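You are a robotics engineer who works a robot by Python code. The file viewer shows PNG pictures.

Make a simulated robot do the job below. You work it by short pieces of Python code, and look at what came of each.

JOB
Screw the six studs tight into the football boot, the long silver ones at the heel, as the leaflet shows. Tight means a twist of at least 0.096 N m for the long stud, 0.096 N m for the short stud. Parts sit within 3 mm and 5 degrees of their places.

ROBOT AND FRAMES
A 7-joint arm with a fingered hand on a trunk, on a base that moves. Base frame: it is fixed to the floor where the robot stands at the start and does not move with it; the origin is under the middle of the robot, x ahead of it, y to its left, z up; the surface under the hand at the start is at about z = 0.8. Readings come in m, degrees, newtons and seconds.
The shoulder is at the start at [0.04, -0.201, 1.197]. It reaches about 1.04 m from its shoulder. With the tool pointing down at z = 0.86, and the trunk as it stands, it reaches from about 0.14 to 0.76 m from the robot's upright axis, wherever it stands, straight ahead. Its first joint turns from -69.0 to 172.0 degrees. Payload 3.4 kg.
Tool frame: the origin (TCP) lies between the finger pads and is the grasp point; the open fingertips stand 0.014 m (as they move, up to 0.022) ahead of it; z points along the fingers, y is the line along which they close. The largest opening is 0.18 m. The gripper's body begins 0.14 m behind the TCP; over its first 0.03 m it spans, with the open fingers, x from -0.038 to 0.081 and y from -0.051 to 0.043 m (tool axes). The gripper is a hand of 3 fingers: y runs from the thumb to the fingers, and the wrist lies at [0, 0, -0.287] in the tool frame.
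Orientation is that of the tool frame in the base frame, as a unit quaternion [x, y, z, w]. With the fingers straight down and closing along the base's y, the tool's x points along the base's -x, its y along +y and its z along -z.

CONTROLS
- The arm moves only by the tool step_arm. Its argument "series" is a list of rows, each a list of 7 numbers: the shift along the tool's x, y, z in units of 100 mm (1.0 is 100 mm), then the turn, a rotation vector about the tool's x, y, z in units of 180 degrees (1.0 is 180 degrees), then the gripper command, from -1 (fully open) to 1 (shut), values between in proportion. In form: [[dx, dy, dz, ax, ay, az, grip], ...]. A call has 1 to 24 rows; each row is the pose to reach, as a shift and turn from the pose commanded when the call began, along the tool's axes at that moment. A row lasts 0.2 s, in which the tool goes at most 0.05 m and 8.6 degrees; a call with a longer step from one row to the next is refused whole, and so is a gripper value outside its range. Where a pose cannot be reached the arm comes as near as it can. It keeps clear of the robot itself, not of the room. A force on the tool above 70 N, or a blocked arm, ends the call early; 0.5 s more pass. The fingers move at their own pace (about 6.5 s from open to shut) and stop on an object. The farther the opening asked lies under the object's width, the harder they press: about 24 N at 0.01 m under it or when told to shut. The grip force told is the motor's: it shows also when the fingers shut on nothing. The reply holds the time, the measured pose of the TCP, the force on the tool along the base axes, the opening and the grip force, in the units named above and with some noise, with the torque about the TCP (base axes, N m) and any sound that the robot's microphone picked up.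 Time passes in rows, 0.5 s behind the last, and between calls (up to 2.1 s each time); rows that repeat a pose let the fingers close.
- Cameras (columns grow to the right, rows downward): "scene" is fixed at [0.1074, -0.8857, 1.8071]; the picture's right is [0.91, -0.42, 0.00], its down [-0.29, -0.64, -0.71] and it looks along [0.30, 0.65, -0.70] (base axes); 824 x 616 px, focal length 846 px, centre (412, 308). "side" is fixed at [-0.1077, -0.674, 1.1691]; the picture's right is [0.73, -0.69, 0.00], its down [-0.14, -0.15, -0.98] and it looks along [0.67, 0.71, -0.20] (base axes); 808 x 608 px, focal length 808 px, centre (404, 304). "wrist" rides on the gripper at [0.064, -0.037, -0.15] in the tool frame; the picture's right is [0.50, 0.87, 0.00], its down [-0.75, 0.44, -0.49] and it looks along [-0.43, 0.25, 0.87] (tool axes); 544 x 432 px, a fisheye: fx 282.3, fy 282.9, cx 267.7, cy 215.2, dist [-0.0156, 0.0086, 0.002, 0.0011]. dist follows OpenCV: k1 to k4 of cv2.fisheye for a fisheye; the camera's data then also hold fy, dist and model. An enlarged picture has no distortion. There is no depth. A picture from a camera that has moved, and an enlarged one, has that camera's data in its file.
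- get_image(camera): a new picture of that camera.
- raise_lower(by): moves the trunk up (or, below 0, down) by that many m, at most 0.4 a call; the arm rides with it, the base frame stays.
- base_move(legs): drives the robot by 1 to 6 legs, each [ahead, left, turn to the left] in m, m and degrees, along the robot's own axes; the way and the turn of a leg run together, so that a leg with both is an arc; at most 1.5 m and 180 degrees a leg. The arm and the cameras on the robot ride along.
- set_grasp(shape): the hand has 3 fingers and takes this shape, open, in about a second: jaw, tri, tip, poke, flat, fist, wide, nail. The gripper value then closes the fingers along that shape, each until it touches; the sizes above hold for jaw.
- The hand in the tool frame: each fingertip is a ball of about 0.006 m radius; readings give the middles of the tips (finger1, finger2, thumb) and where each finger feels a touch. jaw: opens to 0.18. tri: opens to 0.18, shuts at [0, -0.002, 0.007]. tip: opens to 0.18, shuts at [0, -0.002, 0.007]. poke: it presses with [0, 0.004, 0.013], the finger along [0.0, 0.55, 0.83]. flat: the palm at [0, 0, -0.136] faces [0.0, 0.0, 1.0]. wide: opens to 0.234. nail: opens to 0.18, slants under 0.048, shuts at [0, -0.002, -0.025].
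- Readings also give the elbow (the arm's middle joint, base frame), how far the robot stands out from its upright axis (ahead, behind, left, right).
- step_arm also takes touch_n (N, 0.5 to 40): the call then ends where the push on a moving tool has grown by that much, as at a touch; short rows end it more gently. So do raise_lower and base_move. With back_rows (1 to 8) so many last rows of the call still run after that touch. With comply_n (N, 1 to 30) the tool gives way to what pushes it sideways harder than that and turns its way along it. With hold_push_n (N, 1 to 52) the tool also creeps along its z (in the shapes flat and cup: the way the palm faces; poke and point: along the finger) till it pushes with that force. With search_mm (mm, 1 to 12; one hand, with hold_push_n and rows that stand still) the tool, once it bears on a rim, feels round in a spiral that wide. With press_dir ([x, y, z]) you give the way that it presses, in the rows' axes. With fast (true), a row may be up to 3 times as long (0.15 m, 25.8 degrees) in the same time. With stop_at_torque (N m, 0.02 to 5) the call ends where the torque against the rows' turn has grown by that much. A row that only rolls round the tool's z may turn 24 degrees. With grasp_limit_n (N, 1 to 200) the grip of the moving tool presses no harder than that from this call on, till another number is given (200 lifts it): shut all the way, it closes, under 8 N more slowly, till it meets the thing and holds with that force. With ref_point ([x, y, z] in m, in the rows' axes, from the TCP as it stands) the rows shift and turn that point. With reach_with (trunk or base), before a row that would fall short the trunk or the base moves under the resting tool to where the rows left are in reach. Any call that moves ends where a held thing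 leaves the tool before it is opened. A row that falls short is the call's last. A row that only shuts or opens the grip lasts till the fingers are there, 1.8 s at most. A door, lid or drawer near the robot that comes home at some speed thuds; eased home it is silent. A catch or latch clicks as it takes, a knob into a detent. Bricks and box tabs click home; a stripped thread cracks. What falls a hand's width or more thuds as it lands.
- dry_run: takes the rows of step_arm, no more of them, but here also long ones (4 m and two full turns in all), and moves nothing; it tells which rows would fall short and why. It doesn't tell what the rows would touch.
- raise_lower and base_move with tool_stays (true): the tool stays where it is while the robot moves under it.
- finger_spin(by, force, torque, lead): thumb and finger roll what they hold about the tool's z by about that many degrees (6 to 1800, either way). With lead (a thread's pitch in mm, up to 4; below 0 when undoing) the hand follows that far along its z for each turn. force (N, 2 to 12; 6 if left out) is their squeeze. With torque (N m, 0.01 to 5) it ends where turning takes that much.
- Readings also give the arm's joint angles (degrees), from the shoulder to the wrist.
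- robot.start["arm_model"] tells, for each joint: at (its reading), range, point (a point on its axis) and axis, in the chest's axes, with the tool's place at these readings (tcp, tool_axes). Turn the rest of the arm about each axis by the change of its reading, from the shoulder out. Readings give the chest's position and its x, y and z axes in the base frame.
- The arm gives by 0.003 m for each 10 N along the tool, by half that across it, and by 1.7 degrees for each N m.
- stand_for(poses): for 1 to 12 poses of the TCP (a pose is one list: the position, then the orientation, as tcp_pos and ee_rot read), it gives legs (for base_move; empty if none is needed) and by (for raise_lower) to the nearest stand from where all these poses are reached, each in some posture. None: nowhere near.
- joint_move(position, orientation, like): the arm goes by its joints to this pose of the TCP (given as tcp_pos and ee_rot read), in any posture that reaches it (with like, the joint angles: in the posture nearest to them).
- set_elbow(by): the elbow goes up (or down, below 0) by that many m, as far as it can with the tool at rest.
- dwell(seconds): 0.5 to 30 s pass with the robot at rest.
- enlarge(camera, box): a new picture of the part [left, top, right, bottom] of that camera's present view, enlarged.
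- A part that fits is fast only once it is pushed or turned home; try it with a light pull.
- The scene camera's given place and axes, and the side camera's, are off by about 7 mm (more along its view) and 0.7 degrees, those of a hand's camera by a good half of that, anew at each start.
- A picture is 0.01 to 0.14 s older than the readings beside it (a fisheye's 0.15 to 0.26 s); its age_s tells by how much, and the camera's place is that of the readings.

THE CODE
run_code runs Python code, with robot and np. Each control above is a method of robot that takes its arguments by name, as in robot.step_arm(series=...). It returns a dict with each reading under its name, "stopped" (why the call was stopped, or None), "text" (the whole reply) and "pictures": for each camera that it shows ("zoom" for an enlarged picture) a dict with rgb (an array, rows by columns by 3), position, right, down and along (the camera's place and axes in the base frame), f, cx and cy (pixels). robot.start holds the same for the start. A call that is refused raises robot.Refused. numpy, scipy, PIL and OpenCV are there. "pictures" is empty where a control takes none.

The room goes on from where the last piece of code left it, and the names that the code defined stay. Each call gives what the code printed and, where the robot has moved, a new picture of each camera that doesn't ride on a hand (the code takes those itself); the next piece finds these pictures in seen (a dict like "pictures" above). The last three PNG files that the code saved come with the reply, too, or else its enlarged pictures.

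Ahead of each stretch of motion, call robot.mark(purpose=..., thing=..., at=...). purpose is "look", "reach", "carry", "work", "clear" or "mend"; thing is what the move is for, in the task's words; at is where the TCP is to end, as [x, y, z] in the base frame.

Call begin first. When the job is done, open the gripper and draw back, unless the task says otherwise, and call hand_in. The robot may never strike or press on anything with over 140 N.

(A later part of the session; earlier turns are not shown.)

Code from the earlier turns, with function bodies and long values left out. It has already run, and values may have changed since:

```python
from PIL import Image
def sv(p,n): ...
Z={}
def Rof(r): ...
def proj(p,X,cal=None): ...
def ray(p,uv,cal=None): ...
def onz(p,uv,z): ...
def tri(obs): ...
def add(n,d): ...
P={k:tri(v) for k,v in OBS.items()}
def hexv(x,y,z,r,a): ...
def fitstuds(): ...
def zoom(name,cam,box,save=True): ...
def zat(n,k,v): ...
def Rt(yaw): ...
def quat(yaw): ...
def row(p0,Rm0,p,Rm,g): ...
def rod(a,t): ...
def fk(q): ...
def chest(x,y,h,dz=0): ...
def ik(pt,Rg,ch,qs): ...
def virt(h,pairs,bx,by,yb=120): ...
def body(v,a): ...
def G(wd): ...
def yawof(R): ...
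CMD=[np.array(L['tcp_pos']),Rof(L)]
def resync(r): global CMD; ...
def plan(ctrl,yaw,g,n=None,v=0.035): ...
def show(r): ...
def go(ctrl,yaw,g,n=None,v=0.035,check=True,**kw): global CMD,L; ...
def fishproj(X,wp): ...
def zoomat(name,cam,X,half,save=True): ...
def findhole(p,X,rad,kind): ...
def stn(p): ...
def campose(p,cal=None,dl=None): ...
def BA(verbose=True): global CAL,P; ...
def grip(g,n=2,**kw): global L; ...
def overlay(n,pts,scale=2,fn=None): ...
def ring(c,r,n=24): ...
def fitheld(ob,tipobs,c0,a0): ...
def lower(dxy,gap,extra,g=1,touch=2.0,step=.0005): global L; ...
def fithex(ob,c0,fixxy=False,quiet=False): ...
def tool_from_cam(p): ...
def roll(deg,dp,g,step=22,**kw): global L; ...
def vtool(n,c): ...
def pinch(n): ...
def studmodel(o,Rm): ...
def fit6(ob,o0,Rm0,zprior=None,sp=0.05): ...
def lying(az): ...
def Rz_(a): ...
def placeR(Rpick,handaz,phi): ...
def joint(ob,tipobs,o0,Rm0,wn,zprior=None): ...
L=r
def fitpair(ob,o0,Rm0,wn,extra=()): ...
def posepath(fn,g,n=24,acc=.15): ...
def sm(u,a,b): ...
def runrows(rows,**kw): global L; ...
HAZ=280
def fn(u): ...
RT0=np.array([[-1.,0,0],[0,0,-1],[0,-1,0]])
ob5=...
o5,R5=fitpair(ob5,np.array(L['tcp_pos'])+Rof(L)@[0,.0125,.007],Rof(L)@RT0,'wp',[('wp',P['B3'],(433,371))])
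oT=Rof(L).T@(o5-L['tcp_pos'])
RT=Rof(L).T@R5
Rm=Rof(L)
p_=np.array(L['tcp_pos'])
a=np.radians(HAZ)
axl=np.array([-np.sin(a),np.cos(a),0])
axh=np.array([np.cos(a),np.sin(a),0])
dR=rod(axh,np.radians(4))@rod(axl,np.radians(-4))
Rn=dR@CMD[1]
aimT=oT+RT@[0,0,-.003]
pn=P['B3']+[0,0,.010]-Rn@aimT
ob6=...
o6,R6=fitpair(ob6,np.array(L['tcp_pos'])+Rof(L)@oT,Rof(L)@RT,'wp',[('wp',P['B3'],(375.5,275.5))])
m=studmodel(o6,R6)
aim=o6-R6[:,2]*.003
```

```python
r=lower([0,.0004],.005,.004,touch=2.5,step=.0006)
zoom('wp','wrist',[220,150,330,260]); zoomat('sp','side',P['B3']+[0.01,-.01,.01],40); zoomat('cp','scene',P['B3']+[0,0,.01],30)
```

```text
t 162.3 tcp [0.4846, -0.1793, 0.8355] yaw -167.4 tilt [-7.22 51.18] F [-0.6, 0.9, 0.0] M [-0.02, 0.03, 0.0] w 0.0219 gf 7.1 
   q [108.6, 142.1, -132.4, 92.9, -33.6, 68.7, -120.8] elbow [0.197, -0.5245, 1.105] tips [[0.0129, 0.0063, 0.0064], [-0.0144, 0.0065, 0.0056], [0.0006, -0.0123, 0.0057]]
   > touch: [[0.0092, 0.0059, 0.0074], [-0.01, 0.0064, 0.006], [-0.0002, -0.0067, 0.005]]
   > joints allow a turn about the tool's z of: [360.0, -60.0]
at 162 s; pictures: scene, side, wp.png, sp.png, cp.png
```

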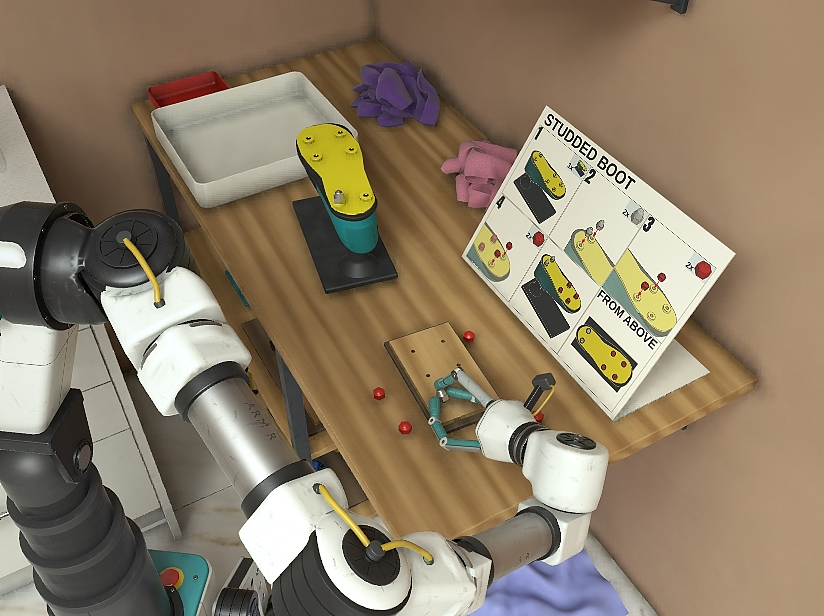

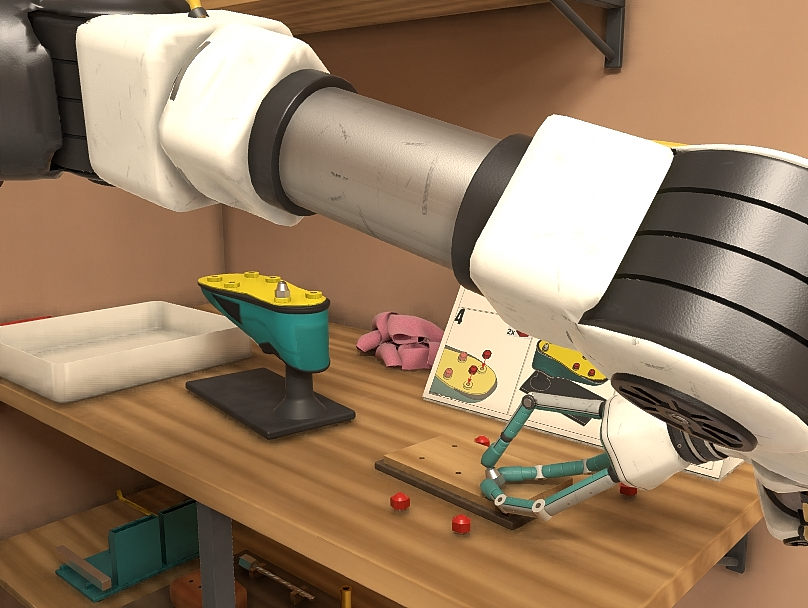

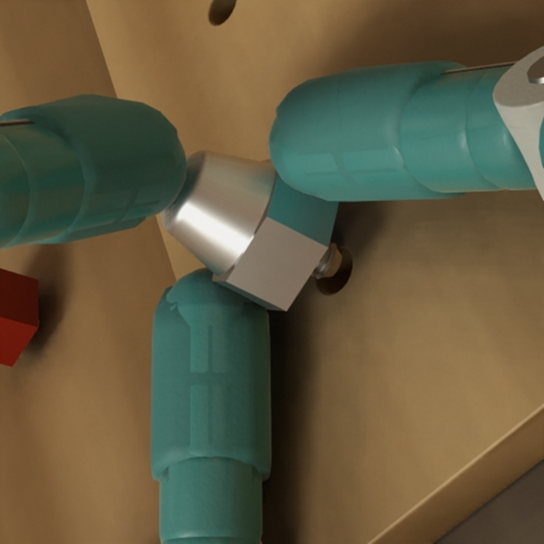

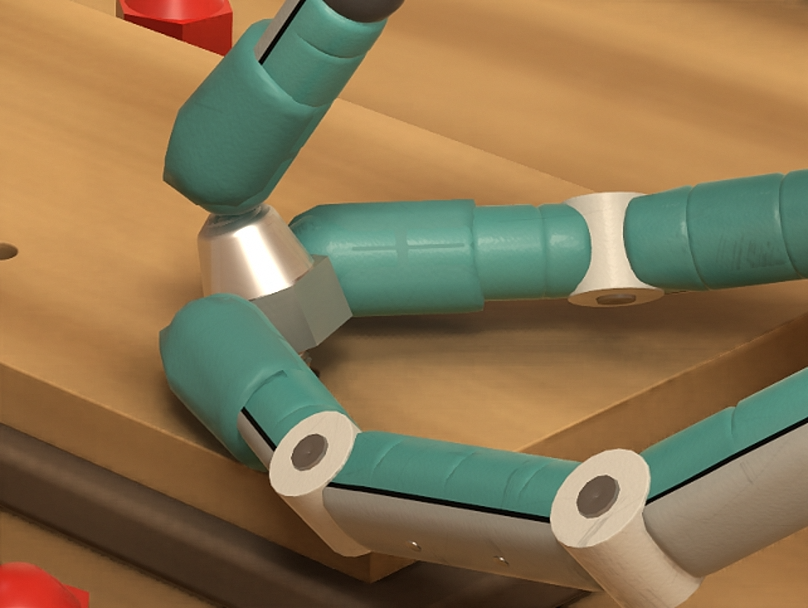

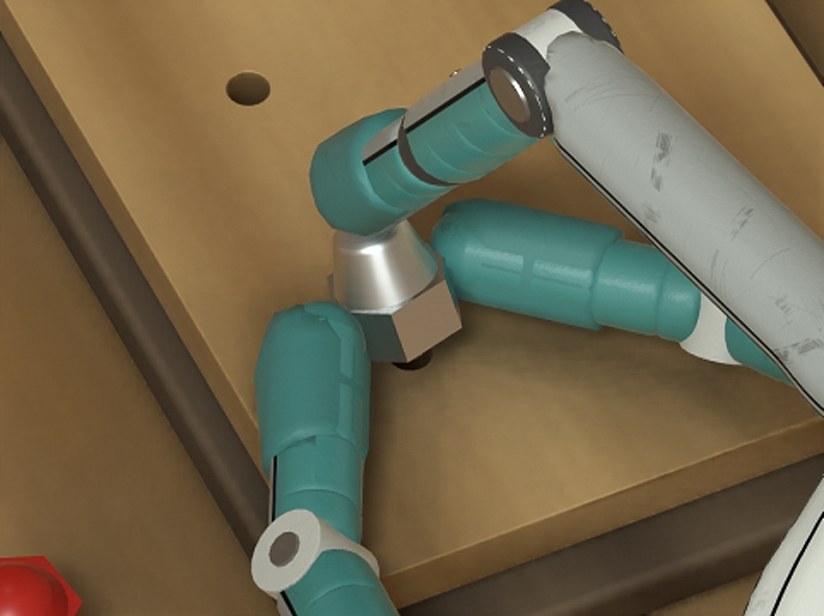

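```python
up=Rof(L).T@np.array([0,0,.001])/0.1
r=robot.step_arm(series=[[*[float(v) for v in up*f_],0,0,0,G(w_)] for f_,w_ in ((0,.024),(0,.024),(.5,.028),(1,.031),(1,.031))]); L=r; resync(r); show(r)
zoom('wp','wrist',[220,150,330,260]); zoomat('sp','side',P['B3']+[0.01,-.01,.01],40); zoomat('cp','scene',P['B3']+[0,0,.01],30)
```

```text
t 164.3 tcp [0.4849, -0.1781, 0.8372] yaw -167.6 tilt [-7.2  51.19] F [0.4, 0.0, 2.7] M [-0.02, 0.05, -0.05] w 0.0293 gf 0.1 
   q [108.5, 142.0, -132.3, 92.9, -33.6, 68.7, -120.6] elbow [0.1968, -0.5254, 1.1051] tips [[0.0172, 0.0072, 0.0072], [-0.0176, 0.0082, 0.0061], [-0.0001, -0.0155, 0.0055]]
   > touch: [-, [-0.0238, 0.0167, 0.0056], -]
   > joints allow a turn about the tool's z of: [360.0, -60.0]
at 164 s; pictures: scene, side, wp.png, sp.png, cp.png
```

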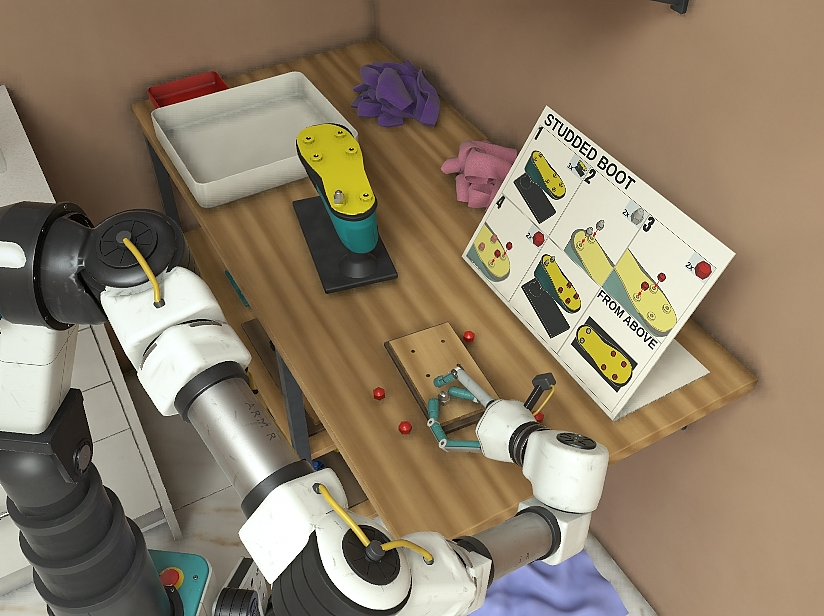

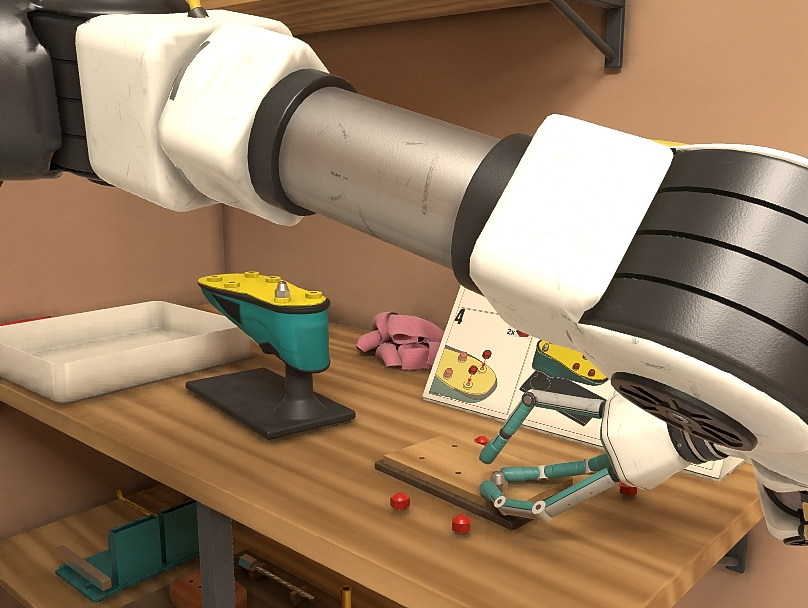

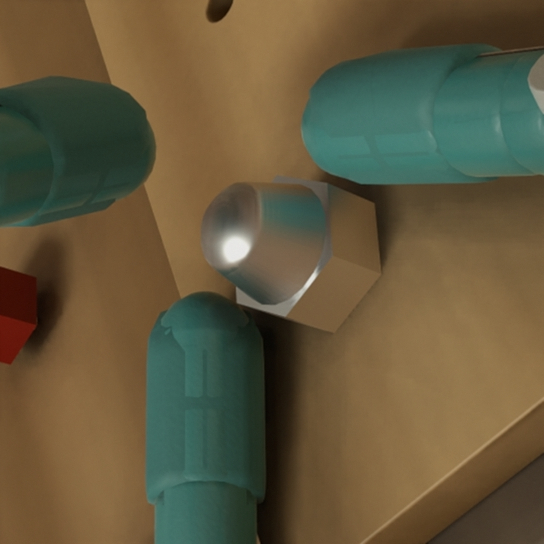

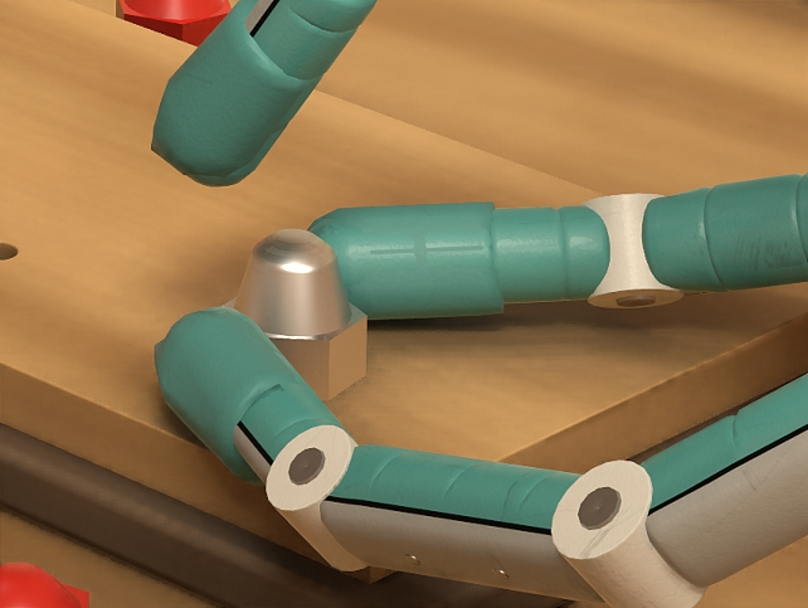

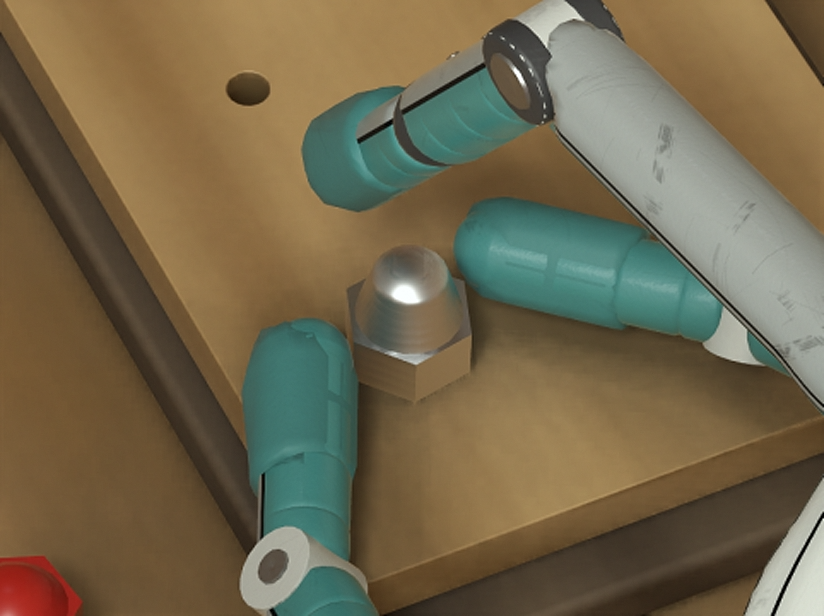

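```python
cB,nB=fithex([('cp','t',[(347,291),(353,342),(417,364),(471,334),(464,279)]),('cp','b',[(415,403),(470,373)]),('sp','t',[(330,340),(367,316)]),('sp','b',[(329,401),(366,375)])],P['B3'])
def yawfor(nrm,near): return near+((nrm-30-near)+30)%60-30
yB=yawfor(nB,130); print(yB)
robot.mark(purpose='mend',thing='grip the righted silver stud from above',at=[float(cB[0]),float(cB[1]),0.8325])
resync(L); pst,Rst=CMD[0].copy(),CMD[1].copy(); pend=np.r_[cB[:2],.872]
ax=np.cross(Rst[:,2],[0,0,-1]); ang=np.arcsin(np.linalg.norm(ax)); ax/=np.linalg.norm(ax); y0=yawof(rod(ax,ang)@Rst)%360; print(y0)
def fn(u):
    p=pst+(pend-pst)*sm(u,.3,.8); p[2]=pst[2]+(.89-pst[2])*sm(u,0,.3)+(pend[2]-.89)*sm(u,.6,1)
    return p,Rz_((yB-y0)*sm(u,.35,1))@rod(ax,ang*sm(u,.15,.9))@Rst
r=runrows(posepath(fn,G(.031),n=22,acc=.3))
zoom('wp','wrist',[215,125,315,235]); zoomat('sp','side',cB+[0,0,.025],40)
```

```text
hex bottom [ 0.4846 -0.1766  0.8188] d [-0.0433  0.8018  0.2121] flat normal 39.9 rms 0.93
129.8840362237308
192.35127025854618
peak share of the row limit 0.7944654915221214
t 169.4 tcp [0.485, -0.1758, 0.8707] yaw 129.9 tilt [-0.3  -0.37] F [-0.8, 0.2, 1.4] M [-0.04, -0.01, 0.02] w 0.0317 gf 0.1 
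   q [16.2, 134.9, -65.1, 123.6, -61.0, 34.4, 4.2] elbow [0.3541, -0.3448, 1.4479] tips [[0.0195, 0.0101, 0.007], [-0.0186, 0.0103, 0.0071], [0.0004, -0.0221, 0.0067]]
   > joints allow a turn about the tool's z of: [220.0, -180.0]
at 169 s; pictures: scene, side, wp.png, sp.png
```

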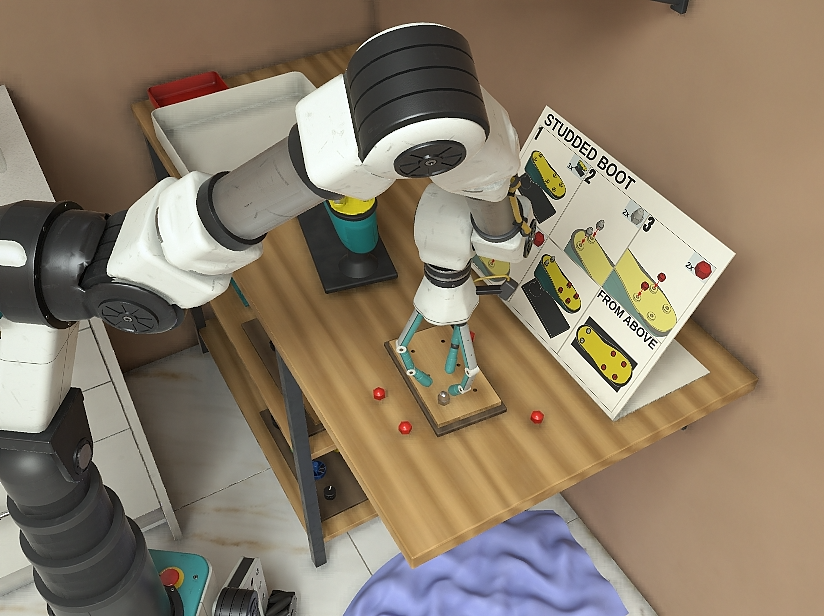

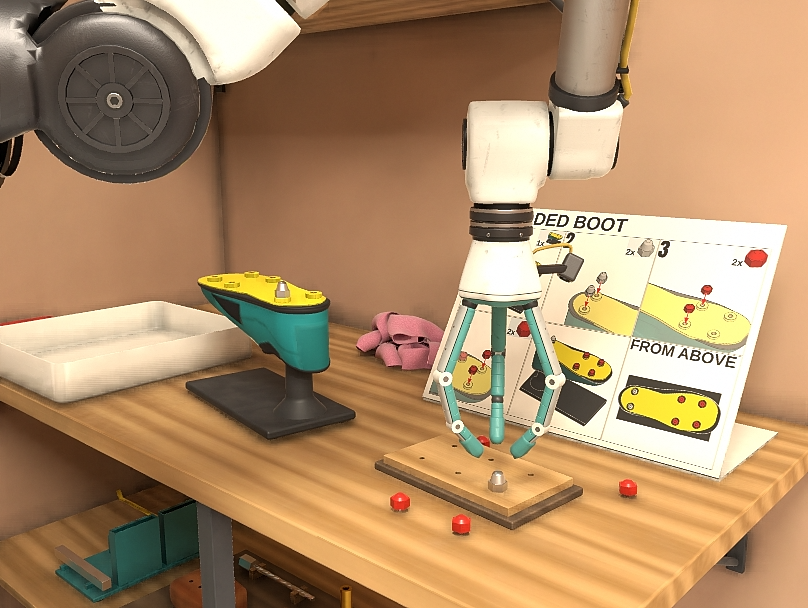

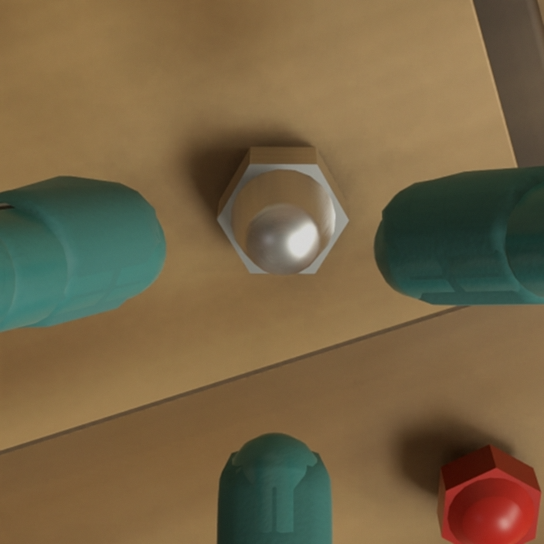

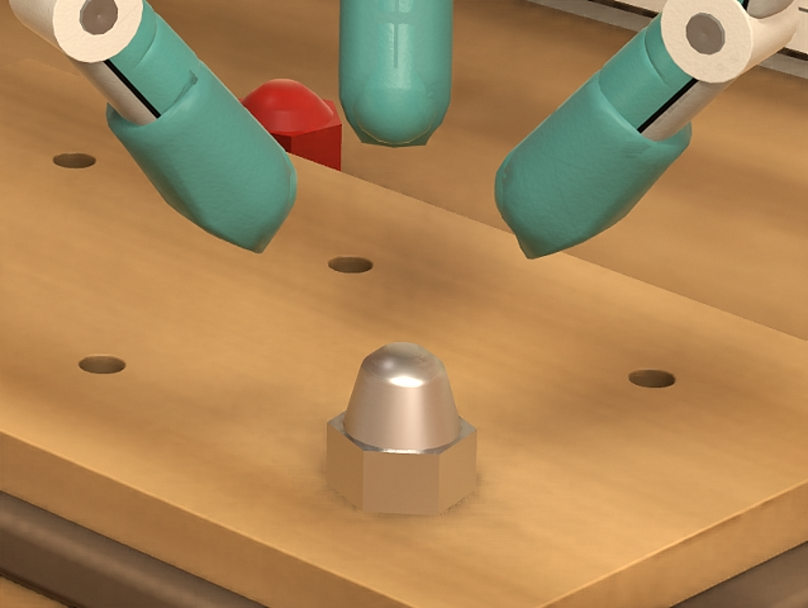

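```python
campose(Z['wp'])
obh=[('wp','t',[(249,164),(319,164),(349,219),(314,273),(249,273),(217,219)]),('wp','b',[(251,147),(317,147)]),('sp','t',[(328,422),(364,451),(439,454),(476,430)]),('sp','b',[(363,510),(438,513),(475,488)])]
o7,R7,T7,ds=joint(obh,[('wp',0,(423,245)),('wp',1,(275,477)),('wp',2,(117,241)),('sp',0,(539,192)),('sp',1,(253,185)),('sp',2,(392,103))],cB,Rz_(nB-30),'wp',P['B3'][2])
d1=o7-T7.mean(0); d2=o7-(pinch('wp')+ds); print(d1*1e3,d2*1e3,(cB-L['tcp_pos'])*1e3)
d=np.r_[(d1[:2]+d2[:2])/2,(d1[2]+.0068+cB[2]+.0137-L['tcp_pos'][2])/2]; print(d)
assert np.linalg.norm(d[:2])<.004
resync(L)
r=go([CMD[0]+[d[0],d[1],-.015],CMD[0]+d],yB,G(.027),n=10,touch_n=3)
zoom('wp','wrist',[220,150,310,240]); zoomat('sp','side',cB+[0,0,.01],30)
```

```text
rms 0.6698870151420901 station [-0.0088  0.7191 -0.7531] tips-reading [ 0.1272  1.6108 -0.1471]
[  0.1413  -1.9443 -45.0407] [  0.2263  -1.0395 -39.3004] [ -0.382   -0.8397 -51.9416]
[ 0.0002 -0.0015 -0.0382]
t 171.8 tcp [0.4853, -0.1771, 0.8329] yaw 130.1 tilt [ 0.21 -0.1 ] F [-0.9, 0.1, 0.4] M [0.02, -0.03, 0.01] w 0.0267 gf 0.1 
   q [11.6, 130.7, -65.2, 122.4, -65.5, 28.9, 8.1] elbow [0.3787, -0.3349, 1.4305] tips [[0.0163, 0.0099, 0.0063], [-0.0177, 0.01, 0.0063], [-0.0005, -0.0203, 0.0074]]
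   > joints allow a turn about the tool's z of: [300.0, -190.0]
at 172 s; pictures: scene, side, wp.png, sp.png
```

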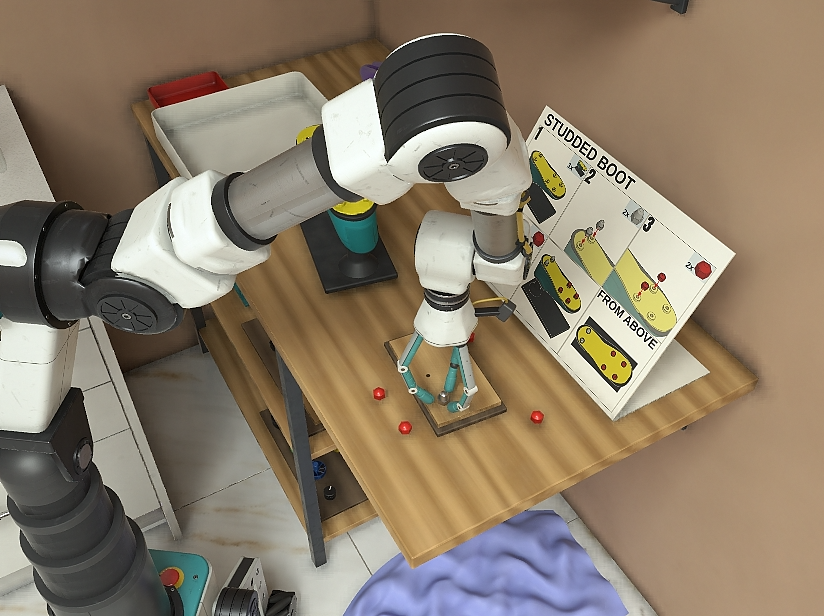

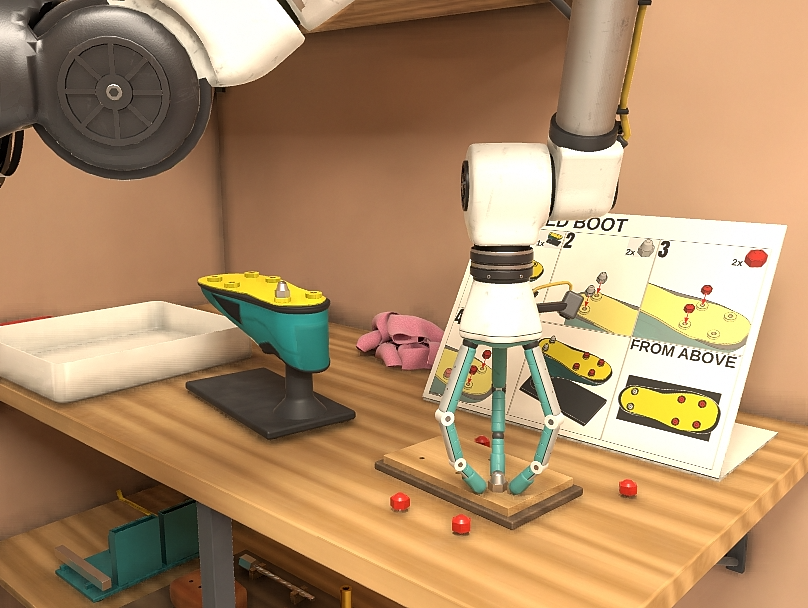

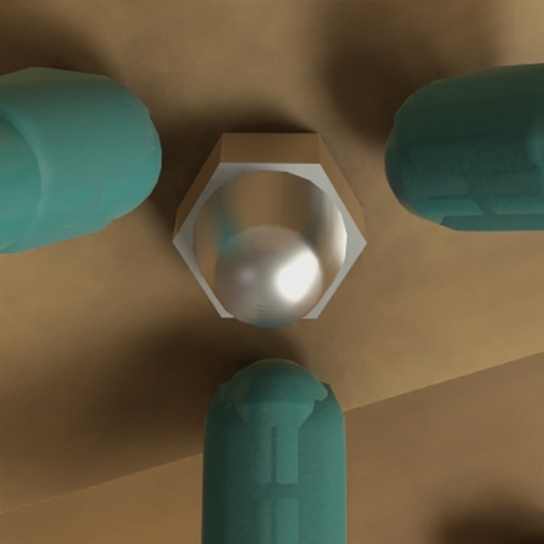

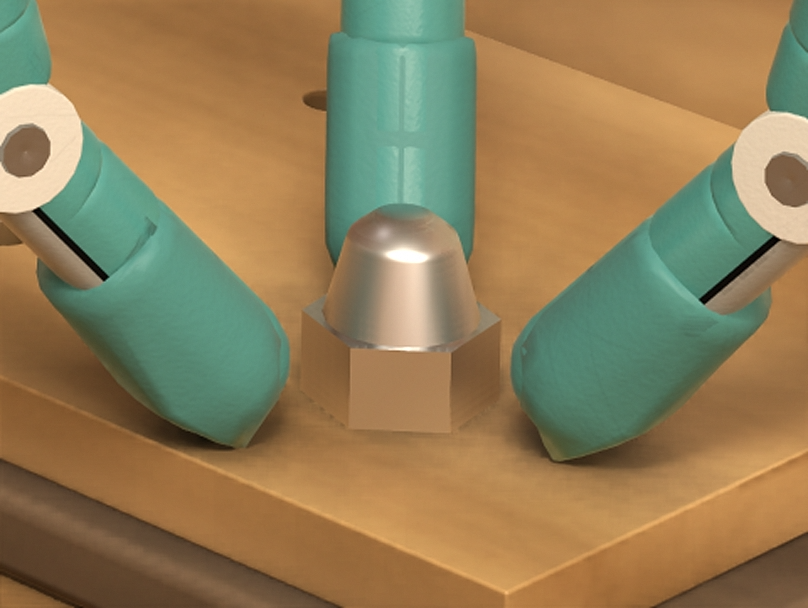

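```python
r=grip(1,grasp_limit_n=10)
assert .014<r['grip_width']<.019
def carry(k,yaw,zh=1.006):
    hx,hy=P[k][:2]; resync(L); x,y=CMD[0][:2]
    ctrl=[[x,y,.93],[.485,.03,1.045],[hx,hy,1.035],[hx,hy,zh]]
    r=go(ctrl,yaw,1,n=24)
    zoom('wh','wrist',[220,135,310,225]); zoomat('sh','side',P[k]+[0,0,.012],32); zoomat('ch','scene',P[k]+[0,0,.012],32)
    return r
robot.mark(purpose='carry',thing='second long silver stud to the heel socket',at=[float(P['H2'][0]),float(P['H2'][1]),0.991])
r=carry('H2',255)
```

```text
t 173.1 tcp [0.4853, -0.1774, 0.8329] yaw 130.1 tilt [ 0.31 -0.14] F [0.2, -0.1, 0.2] M [-0.02, 0.0, 0.0] w 0.0167 gf 9.9 
   q [11.6, 130.7, -65.2, 122.4, -65.6, 28.8, 8.2] elbow [0.3787, -0.3349, 1.4305] tips [[0.0116, 0.0078, 0.0066], [-0.0122, 0.0071, 0.0069], [0.0004, -0.0123, 0.0062]]
   > mean force: [-0.11, 0.15, 0.42]
   > touch: [[0.009, 0.0058, 0.0073], [-0.0092, 0.0049, 0.007], [-0.0003, -0.0086, 0.0073]]
   > joints allow a turn about the tool's z of: [300.0, -190.0]
t 178.4 tcp [0.503, 0.1405, 1.0069] yaw -105.4 tilt [0.04 0.32] F [-0.5, 0.1, -0.7] M [-0.01, -0.01, -0.02] w 0.0155 gf 9.9 
   q [-21.6, 128.9, 12.8, 100.0, -57.0, 68.8, -89.4] elbow [0.4462, -0.1968, 1.4106] tips [[0.0116, 0.0078, 0.0066], [-0.0122, 0.0071, 0.0069], [0.0006, -0.0122, 0.0066]]
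   > touch: [[0.009, 0.0059, 0.0071], [-0.0076, 0.0052, 0.0073], [0.0014, -0.0081, 0.0076]]
   > joints allow a turn about the tool's z of: [270.0, -90.0]
at 178 s; pictures: scene, side, wh.png, sh.png, ch.png
```

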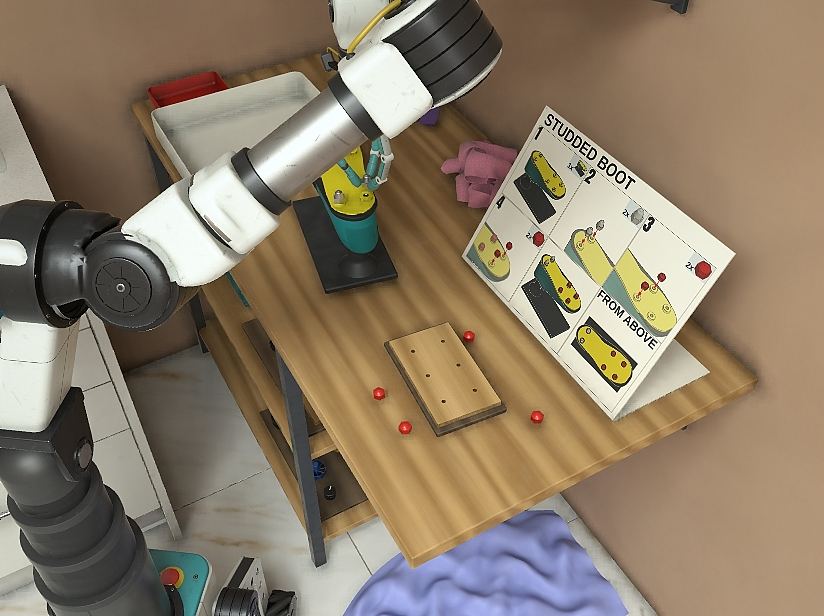

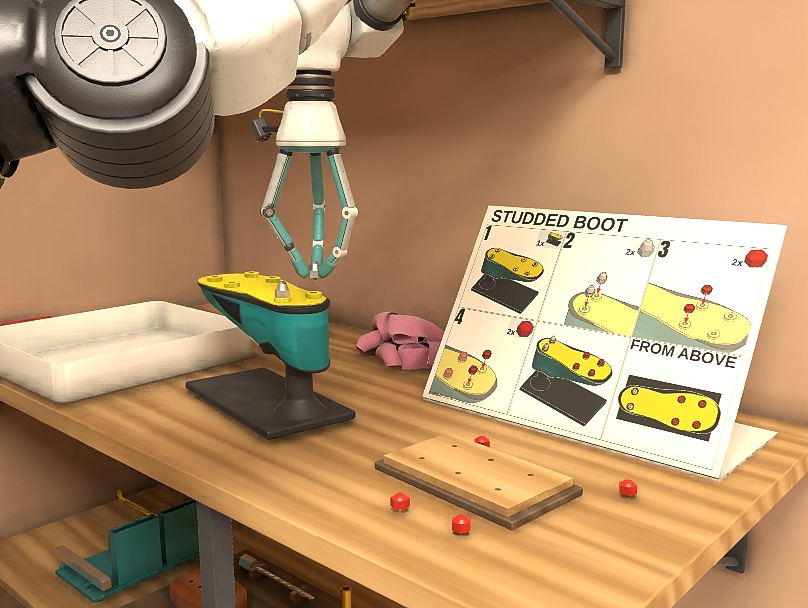

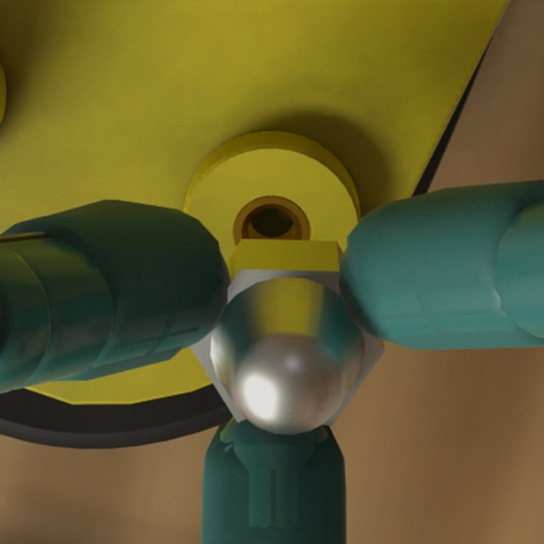

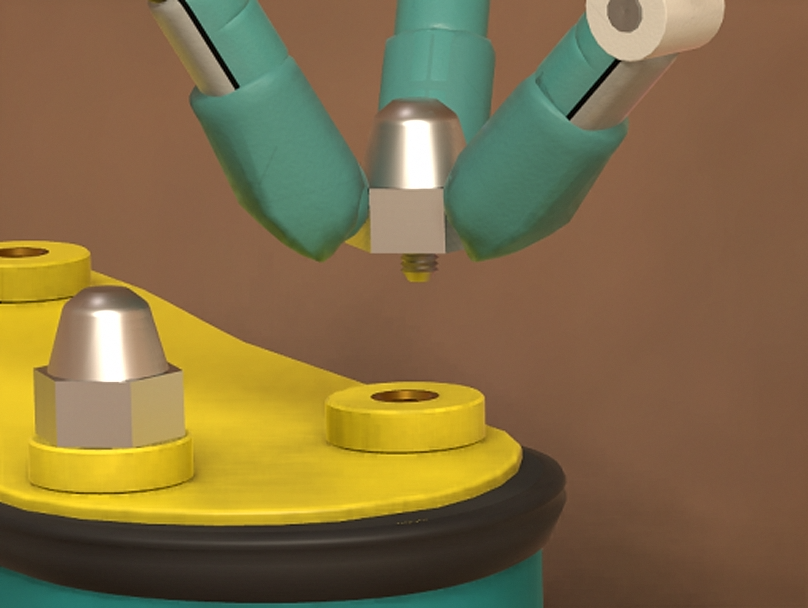

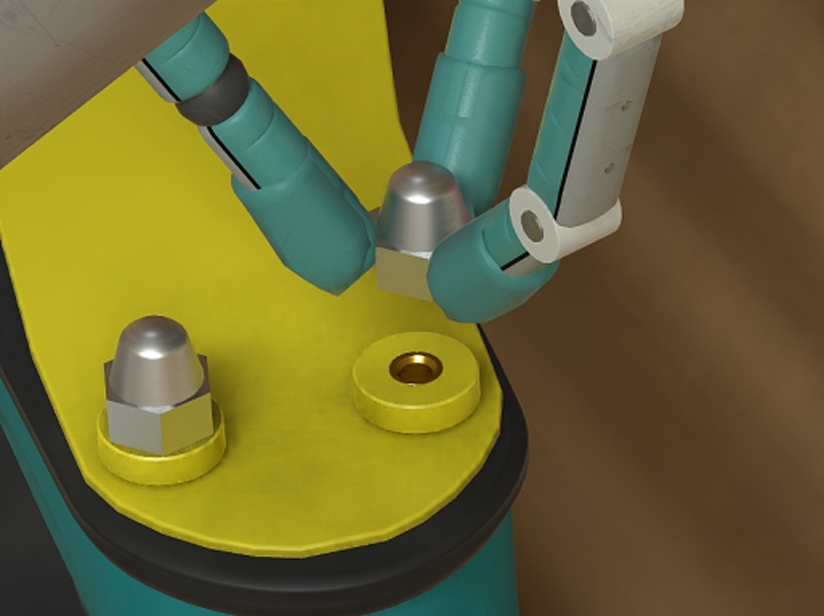

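```python
def offs(k,ob,sock):
    campose(Z['wh']); o,R=fitpair(ob,np.array(L['tcp_pos'])-[0,0,.0145],Rz_(yawof(Rof(L))),'wh',[('wh',P[k],np.array(sock))]*3)
    tip=studmodel(o,R)['tip'][0]; print('tilt',np.degrees(R[:2,2]),'tip-socket',(tip-P[k])*1e3,'tip-tcp',(tip-L['tcp_pos'])*1e3,proj(Z['sh'],P[k]))
    return P[k]-tip
d=offs('H2',[('wh','b',[(240,239),(338,241)]),('wh','t',[(238,269),(340,271),(384,346),(238,422)]),('sh','t',[(369,188),(443,189)]),('sh','b',[(371,252),(445,253)]),('sh','tip',[(418.5,280)]),('ch','t',[(376,247)]),('ch','b',[(378,290)])],(271.5,232))
assert np.linalg.norm(d[:2])<.004
r=lower(d[:2],-d[2],.004,touch=2.5)
zoom('wh','wrist',[220,150,310,240]); zoomat('sh','side',P['H2']+[0,0,.012],32)
print(robot.dry_run(series=[[0,0,0,0,0,i*22/180,1] for i in range(1,11)])['text'])
```

```text
rms 1.0502991176839371 station [-0.8483  3.2579 -0.0063]
tilt [0.8456 0.258 ] tip-socket [ 2.0116 -1.125  15.667 ] tip-tcp [  0.5628   0.5998 -18.2438] [404.7886 396.1862]
t 181.1 tcp [0.501, 0.1421, 0.9907] yaw -105.4 tilt [-0.03  0.41] F [-0.6, -0.3, -0.9] M [0.03, 0.0, 0.0] w 0.0154 gf 10.0 
   q [-23.1, 128.8, 12.6, 100.8, -57.9, 66.7, -88.6] elbow [0.4491, -0.1934, 1.4021] tips [[0.012, 0.0069, 0.007], [-0.0122, 0.0071, 0.0069], [0.0006, -0.0122, 0.0066]]
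   > touch: [[0.0094, 0.0055, 0.0068], [-0.008, 0.0046, 0.0074], [0.0012, -0.0089, 0.0071]]
   > joints allow a turn about the tool's z of: [270.0, -90.0]
   > stopped in row 11: the force on the tool changed by as much as was asked; the commanded pose now lies on the row's line, as far along as the tool got
every row is in reach
fingertips at the last pose, as now bent (base frame): [[0.487, 0.141, 0.984], [0.506, 0.154, 0.984], [0.507, 0.132, 0.984]]
at 181 s; pictures: scene, side, wh.png, sh.png
```

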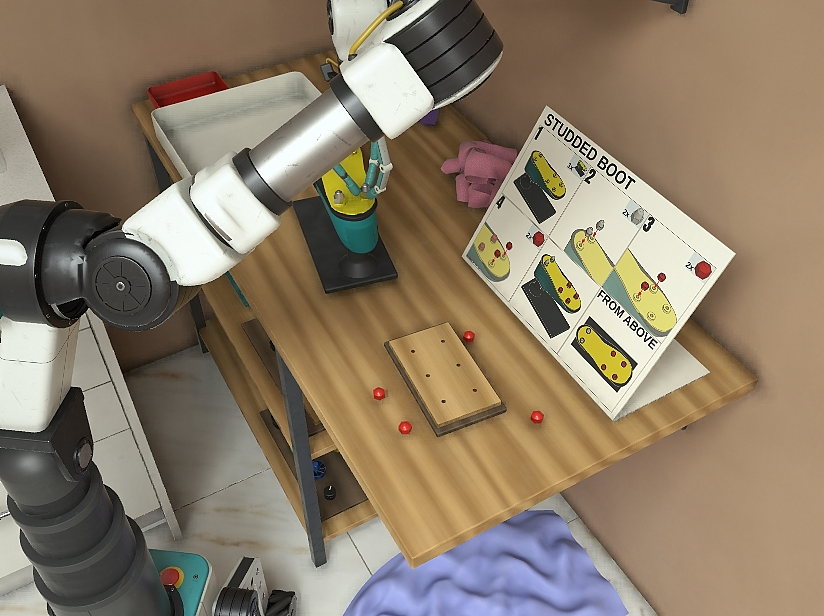

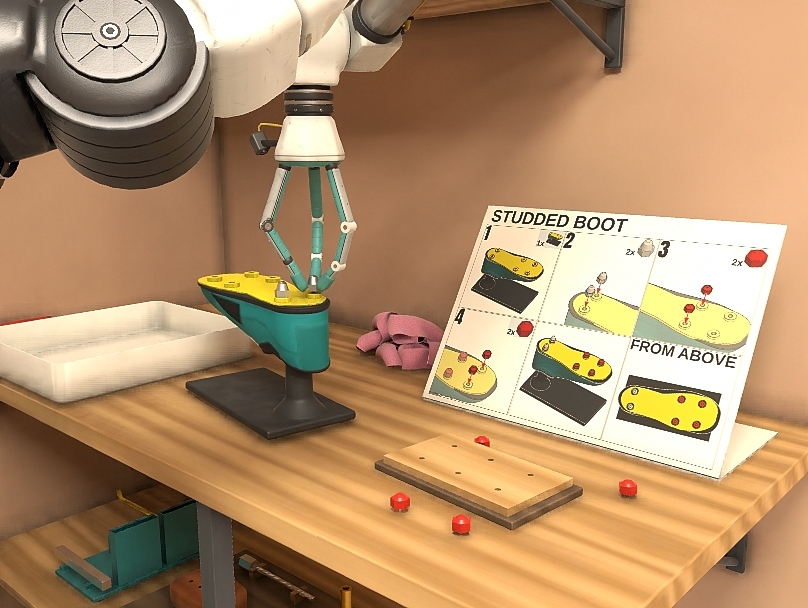

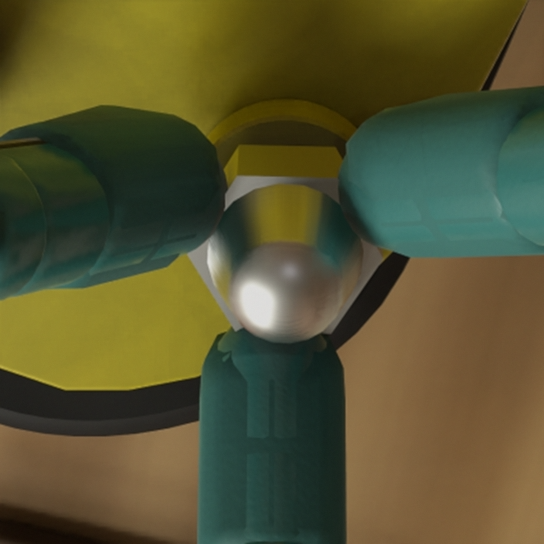

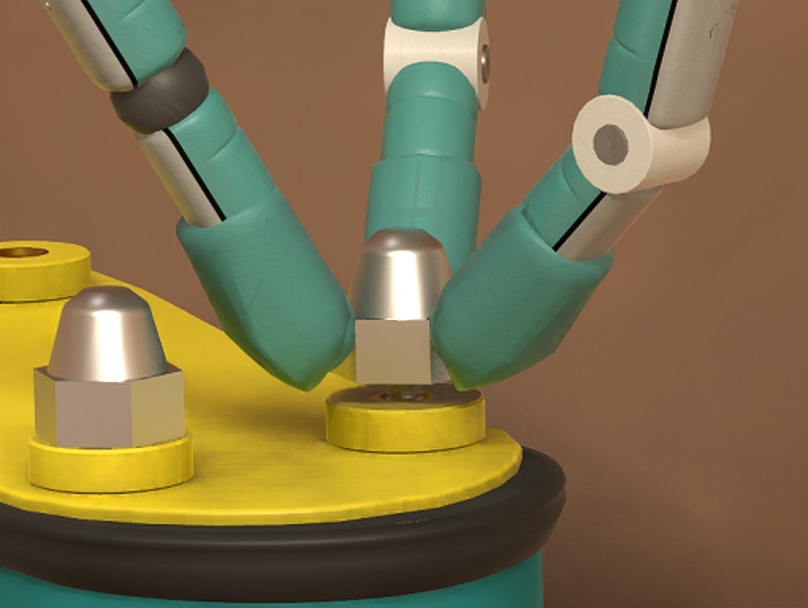

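```python
robot.mark(purpose='work',thing='screw the second long silver stud into the heel',at=[float(P['H2'][0]),float(P['H2'][1]),0.9865])
r=roll(240,[.0008,.0002,0],1,step=20,hold_push_n=2,stop_at_torque=0.1,grasp_limit_n=8)
zoom('wh','wrist',[220,150,310,240]); zoomat('sh','side',P['H2']+[0,0,.012],32)
```

```text
t 184.1 tcp [0.5023, 0.1407, 0.989] yaw 14.6 tilt [0.1  0.13] F [1.6, -2.2, 0.9] M [-0.07, -0.04, 0.03] w 0.0161 gf 7.3 
   q [-19.2, 148.4, -8.8, 104.0, -33.2, 50.3, 134.0] elbow [0.3824, -0.1307, 1.4856] tips [[0.0122, 0.007, 0.0057], [-0.0127, 0.0057, 0.0071], [-0.0004, -0.0126, 0.0074]]
   > touch: [[0.0094, 0.0056, 0.0066], [-0.0089, 0.0052, 0.0076], [-0.0002, -0.0085, 0.0067]]
   > joints allow a turn about the tool's z of: [30.0, -330.0]
at 184 s; pictures: scene, side, wh.png, sh.png
```

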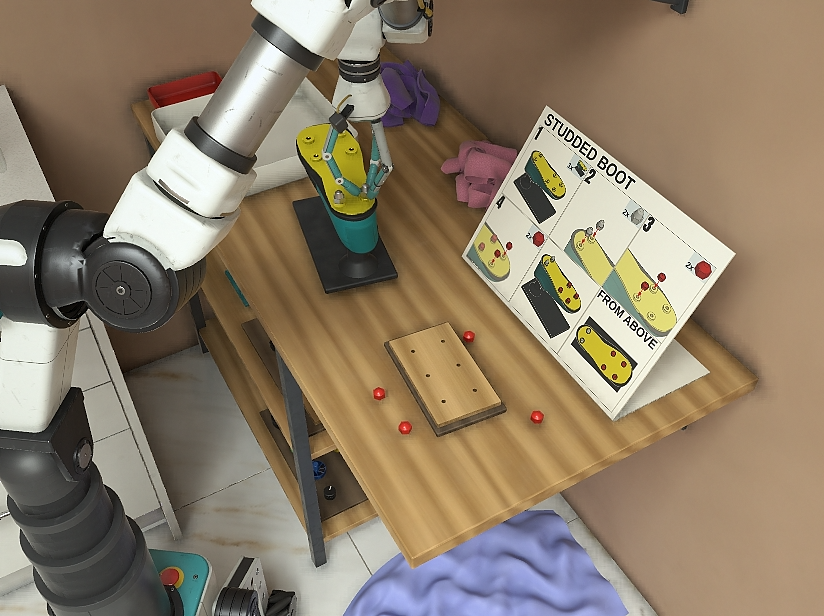

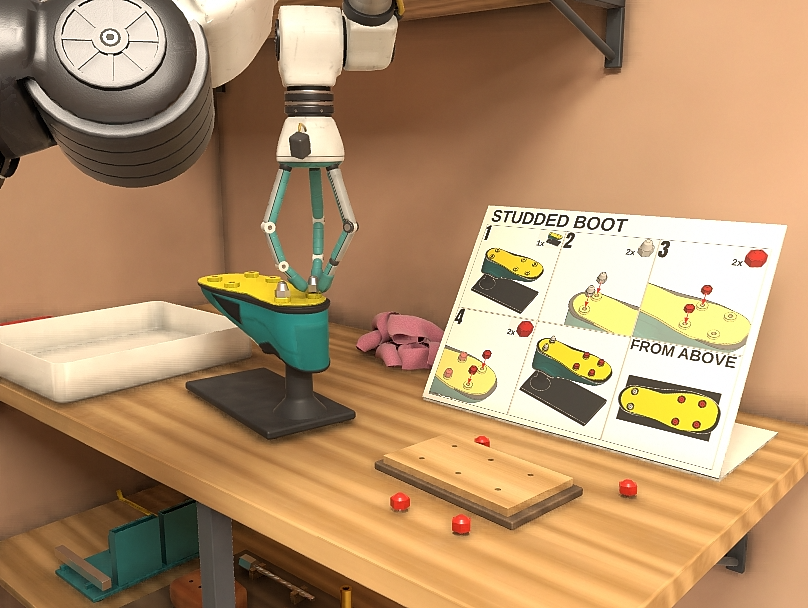

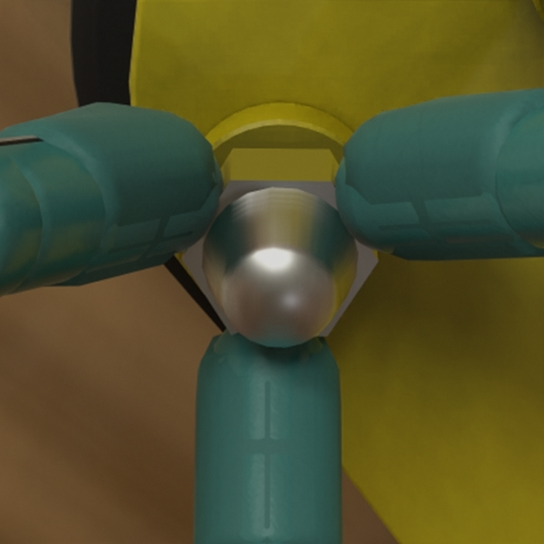

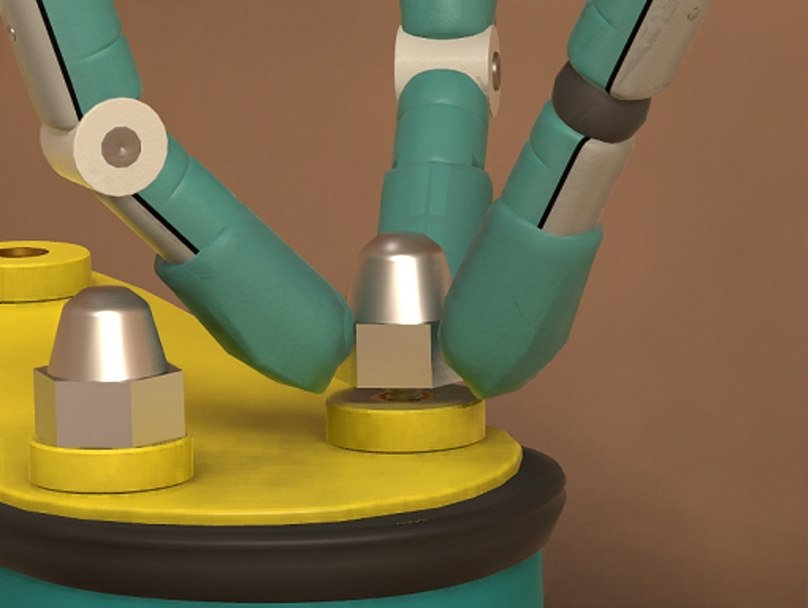

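```python
def short(r): print('t',r['clock'],'tcp',r['tcp_pos'],'yaw %.1f'%(yawof(Rof(r))%360),'F',r['ft_force'],'M',r['moment'],'w',r['grip_width'],'gf',r['grasp_force'],'j7',r['joint angles'][6],'el',r['elbow'],'c',(np.mean(r['fingertips'],0)*1e3).round(1),r['stopped'],[l for l in r['text'].split('\n') if 'sound' in l or 'heard' in l])
def prof(deg,step):
    """angles of an eased roll"""
    n=int(np.ceil(abs(deg)/step))+1; v=np.ones(n); v[0]=v[-1]=.5; return deg*np.cumsum(v)/v.sum()
def rewind(deg,dp=(0,0,0),force=8,wopen=.025):
    global L
    d=Rof(L).T@np.array(dp,float)/0.1; g=G(wopen)
    rows=[[0,0,0,0,0,0,g]]+[[*(d*a/deg),0,0,-a/180,g] for a in prof(deg,23.5)]+[[*d,0,0,-deg/180,1]]
    r=robot.step_arm(series=[[float(v) for v in x] for x in rows],grasp_limit_n=force); L=r; resync(r); short(r); return r
def turn(angles,tq,**kw):
    global L
    rows=[[0,0,a/360*.0008/.1,0,0,a/180,1] for a in angles]
    y0=yawof(Rof(L)); r=robot.step_arm(series=[[float(v) for v in x] for x in rows],stop_at_torque=tq,**kw); L=r; resync(r); short(r); return r
ims=[]
for i in range(3):
    r=rewind(300)
    if r['stopped'] or not .014<r['grip_width']<.02: break
    r=turn(prof(300,22),.1)
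    ims.append(zoomat('sh','side',P['H2']+[0,0,.012],32,save=False)['rgb'][150:480,250:560])
    if r['stopped']: break
Image.fromarray(np.hstack(ims)).save('seq.png'); zoom('wh','wrist',[220,150,310,240]); sv(Z['sh'],'sh.png')
```

```text
t 189.2 tcp [0.5002, 0.1418, 0.9887] yaw 315.0 F [-0.9, 0.3, -0.3] M [-0.02, 0.0, 0.0] w 0.0162 gf 8.5 j7 -142.1 el [0.4854, -0.2125, 1.3228] c [-0.7  0.7  7.2] None []
t 192.8 tcp [0.5002, 0.1417, 0.9875] yaw 14.8 F [-0.9, -1.8, 0.3] M [0.0, -0.04, 0.03] w 0.016 gf 8.1 j7 146.7 el [0.4282, -0.173, 1.4381] c [-0.5  0.3  7.1] None []
t 198.0 tcp [0.5005, 0.1417, 0.9867] yaw 314.7 F [0.3, 0.6, 0.4] M [0.0, 0.0, 0.02] w 0.0169 gf 5.1 j7 -141.6 el [0.4887, -0.2131, 1.3218] c [-0.  -0.1  7. ] None []
t 201.6 tcp [0.5004, 0.1415, 0.9866] yaw 14.8 F [0.0, -1.0, -0.4] M [-0.05, 0.0, 0.0] w 0.0148 gf 5.9 j7 147.1 el [0.4304, -0.1779, 1.4323] c [-0.3 -0.2  7.3] None []
t 207.0 tcp [0.5001, 0.1417, 0.9865] yaw 315.0 F [1.1, -0.5, -0.1] M [-0.01, 0.03, 0.0] w 0.0168 gf 7.9 j7 -141.4 el [0.4888, -0.2115, 1.3171] c [-0.2  0.5  6.7] None []
t 210.6 tcp [0.5016, 0.141, 0.9872] yaw 14.8 F [-0.2, -0.9, -0.2] M [-0.01, 0.02, 0.04] w 0.0157 gf 7.8 j7 147.9 el [0.4351, -0.177, 1.4306] c [-0.2  0.5  6.7] None []
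at 211 s; pictures: scene, side, seq.png, wh.png, sh.png
```

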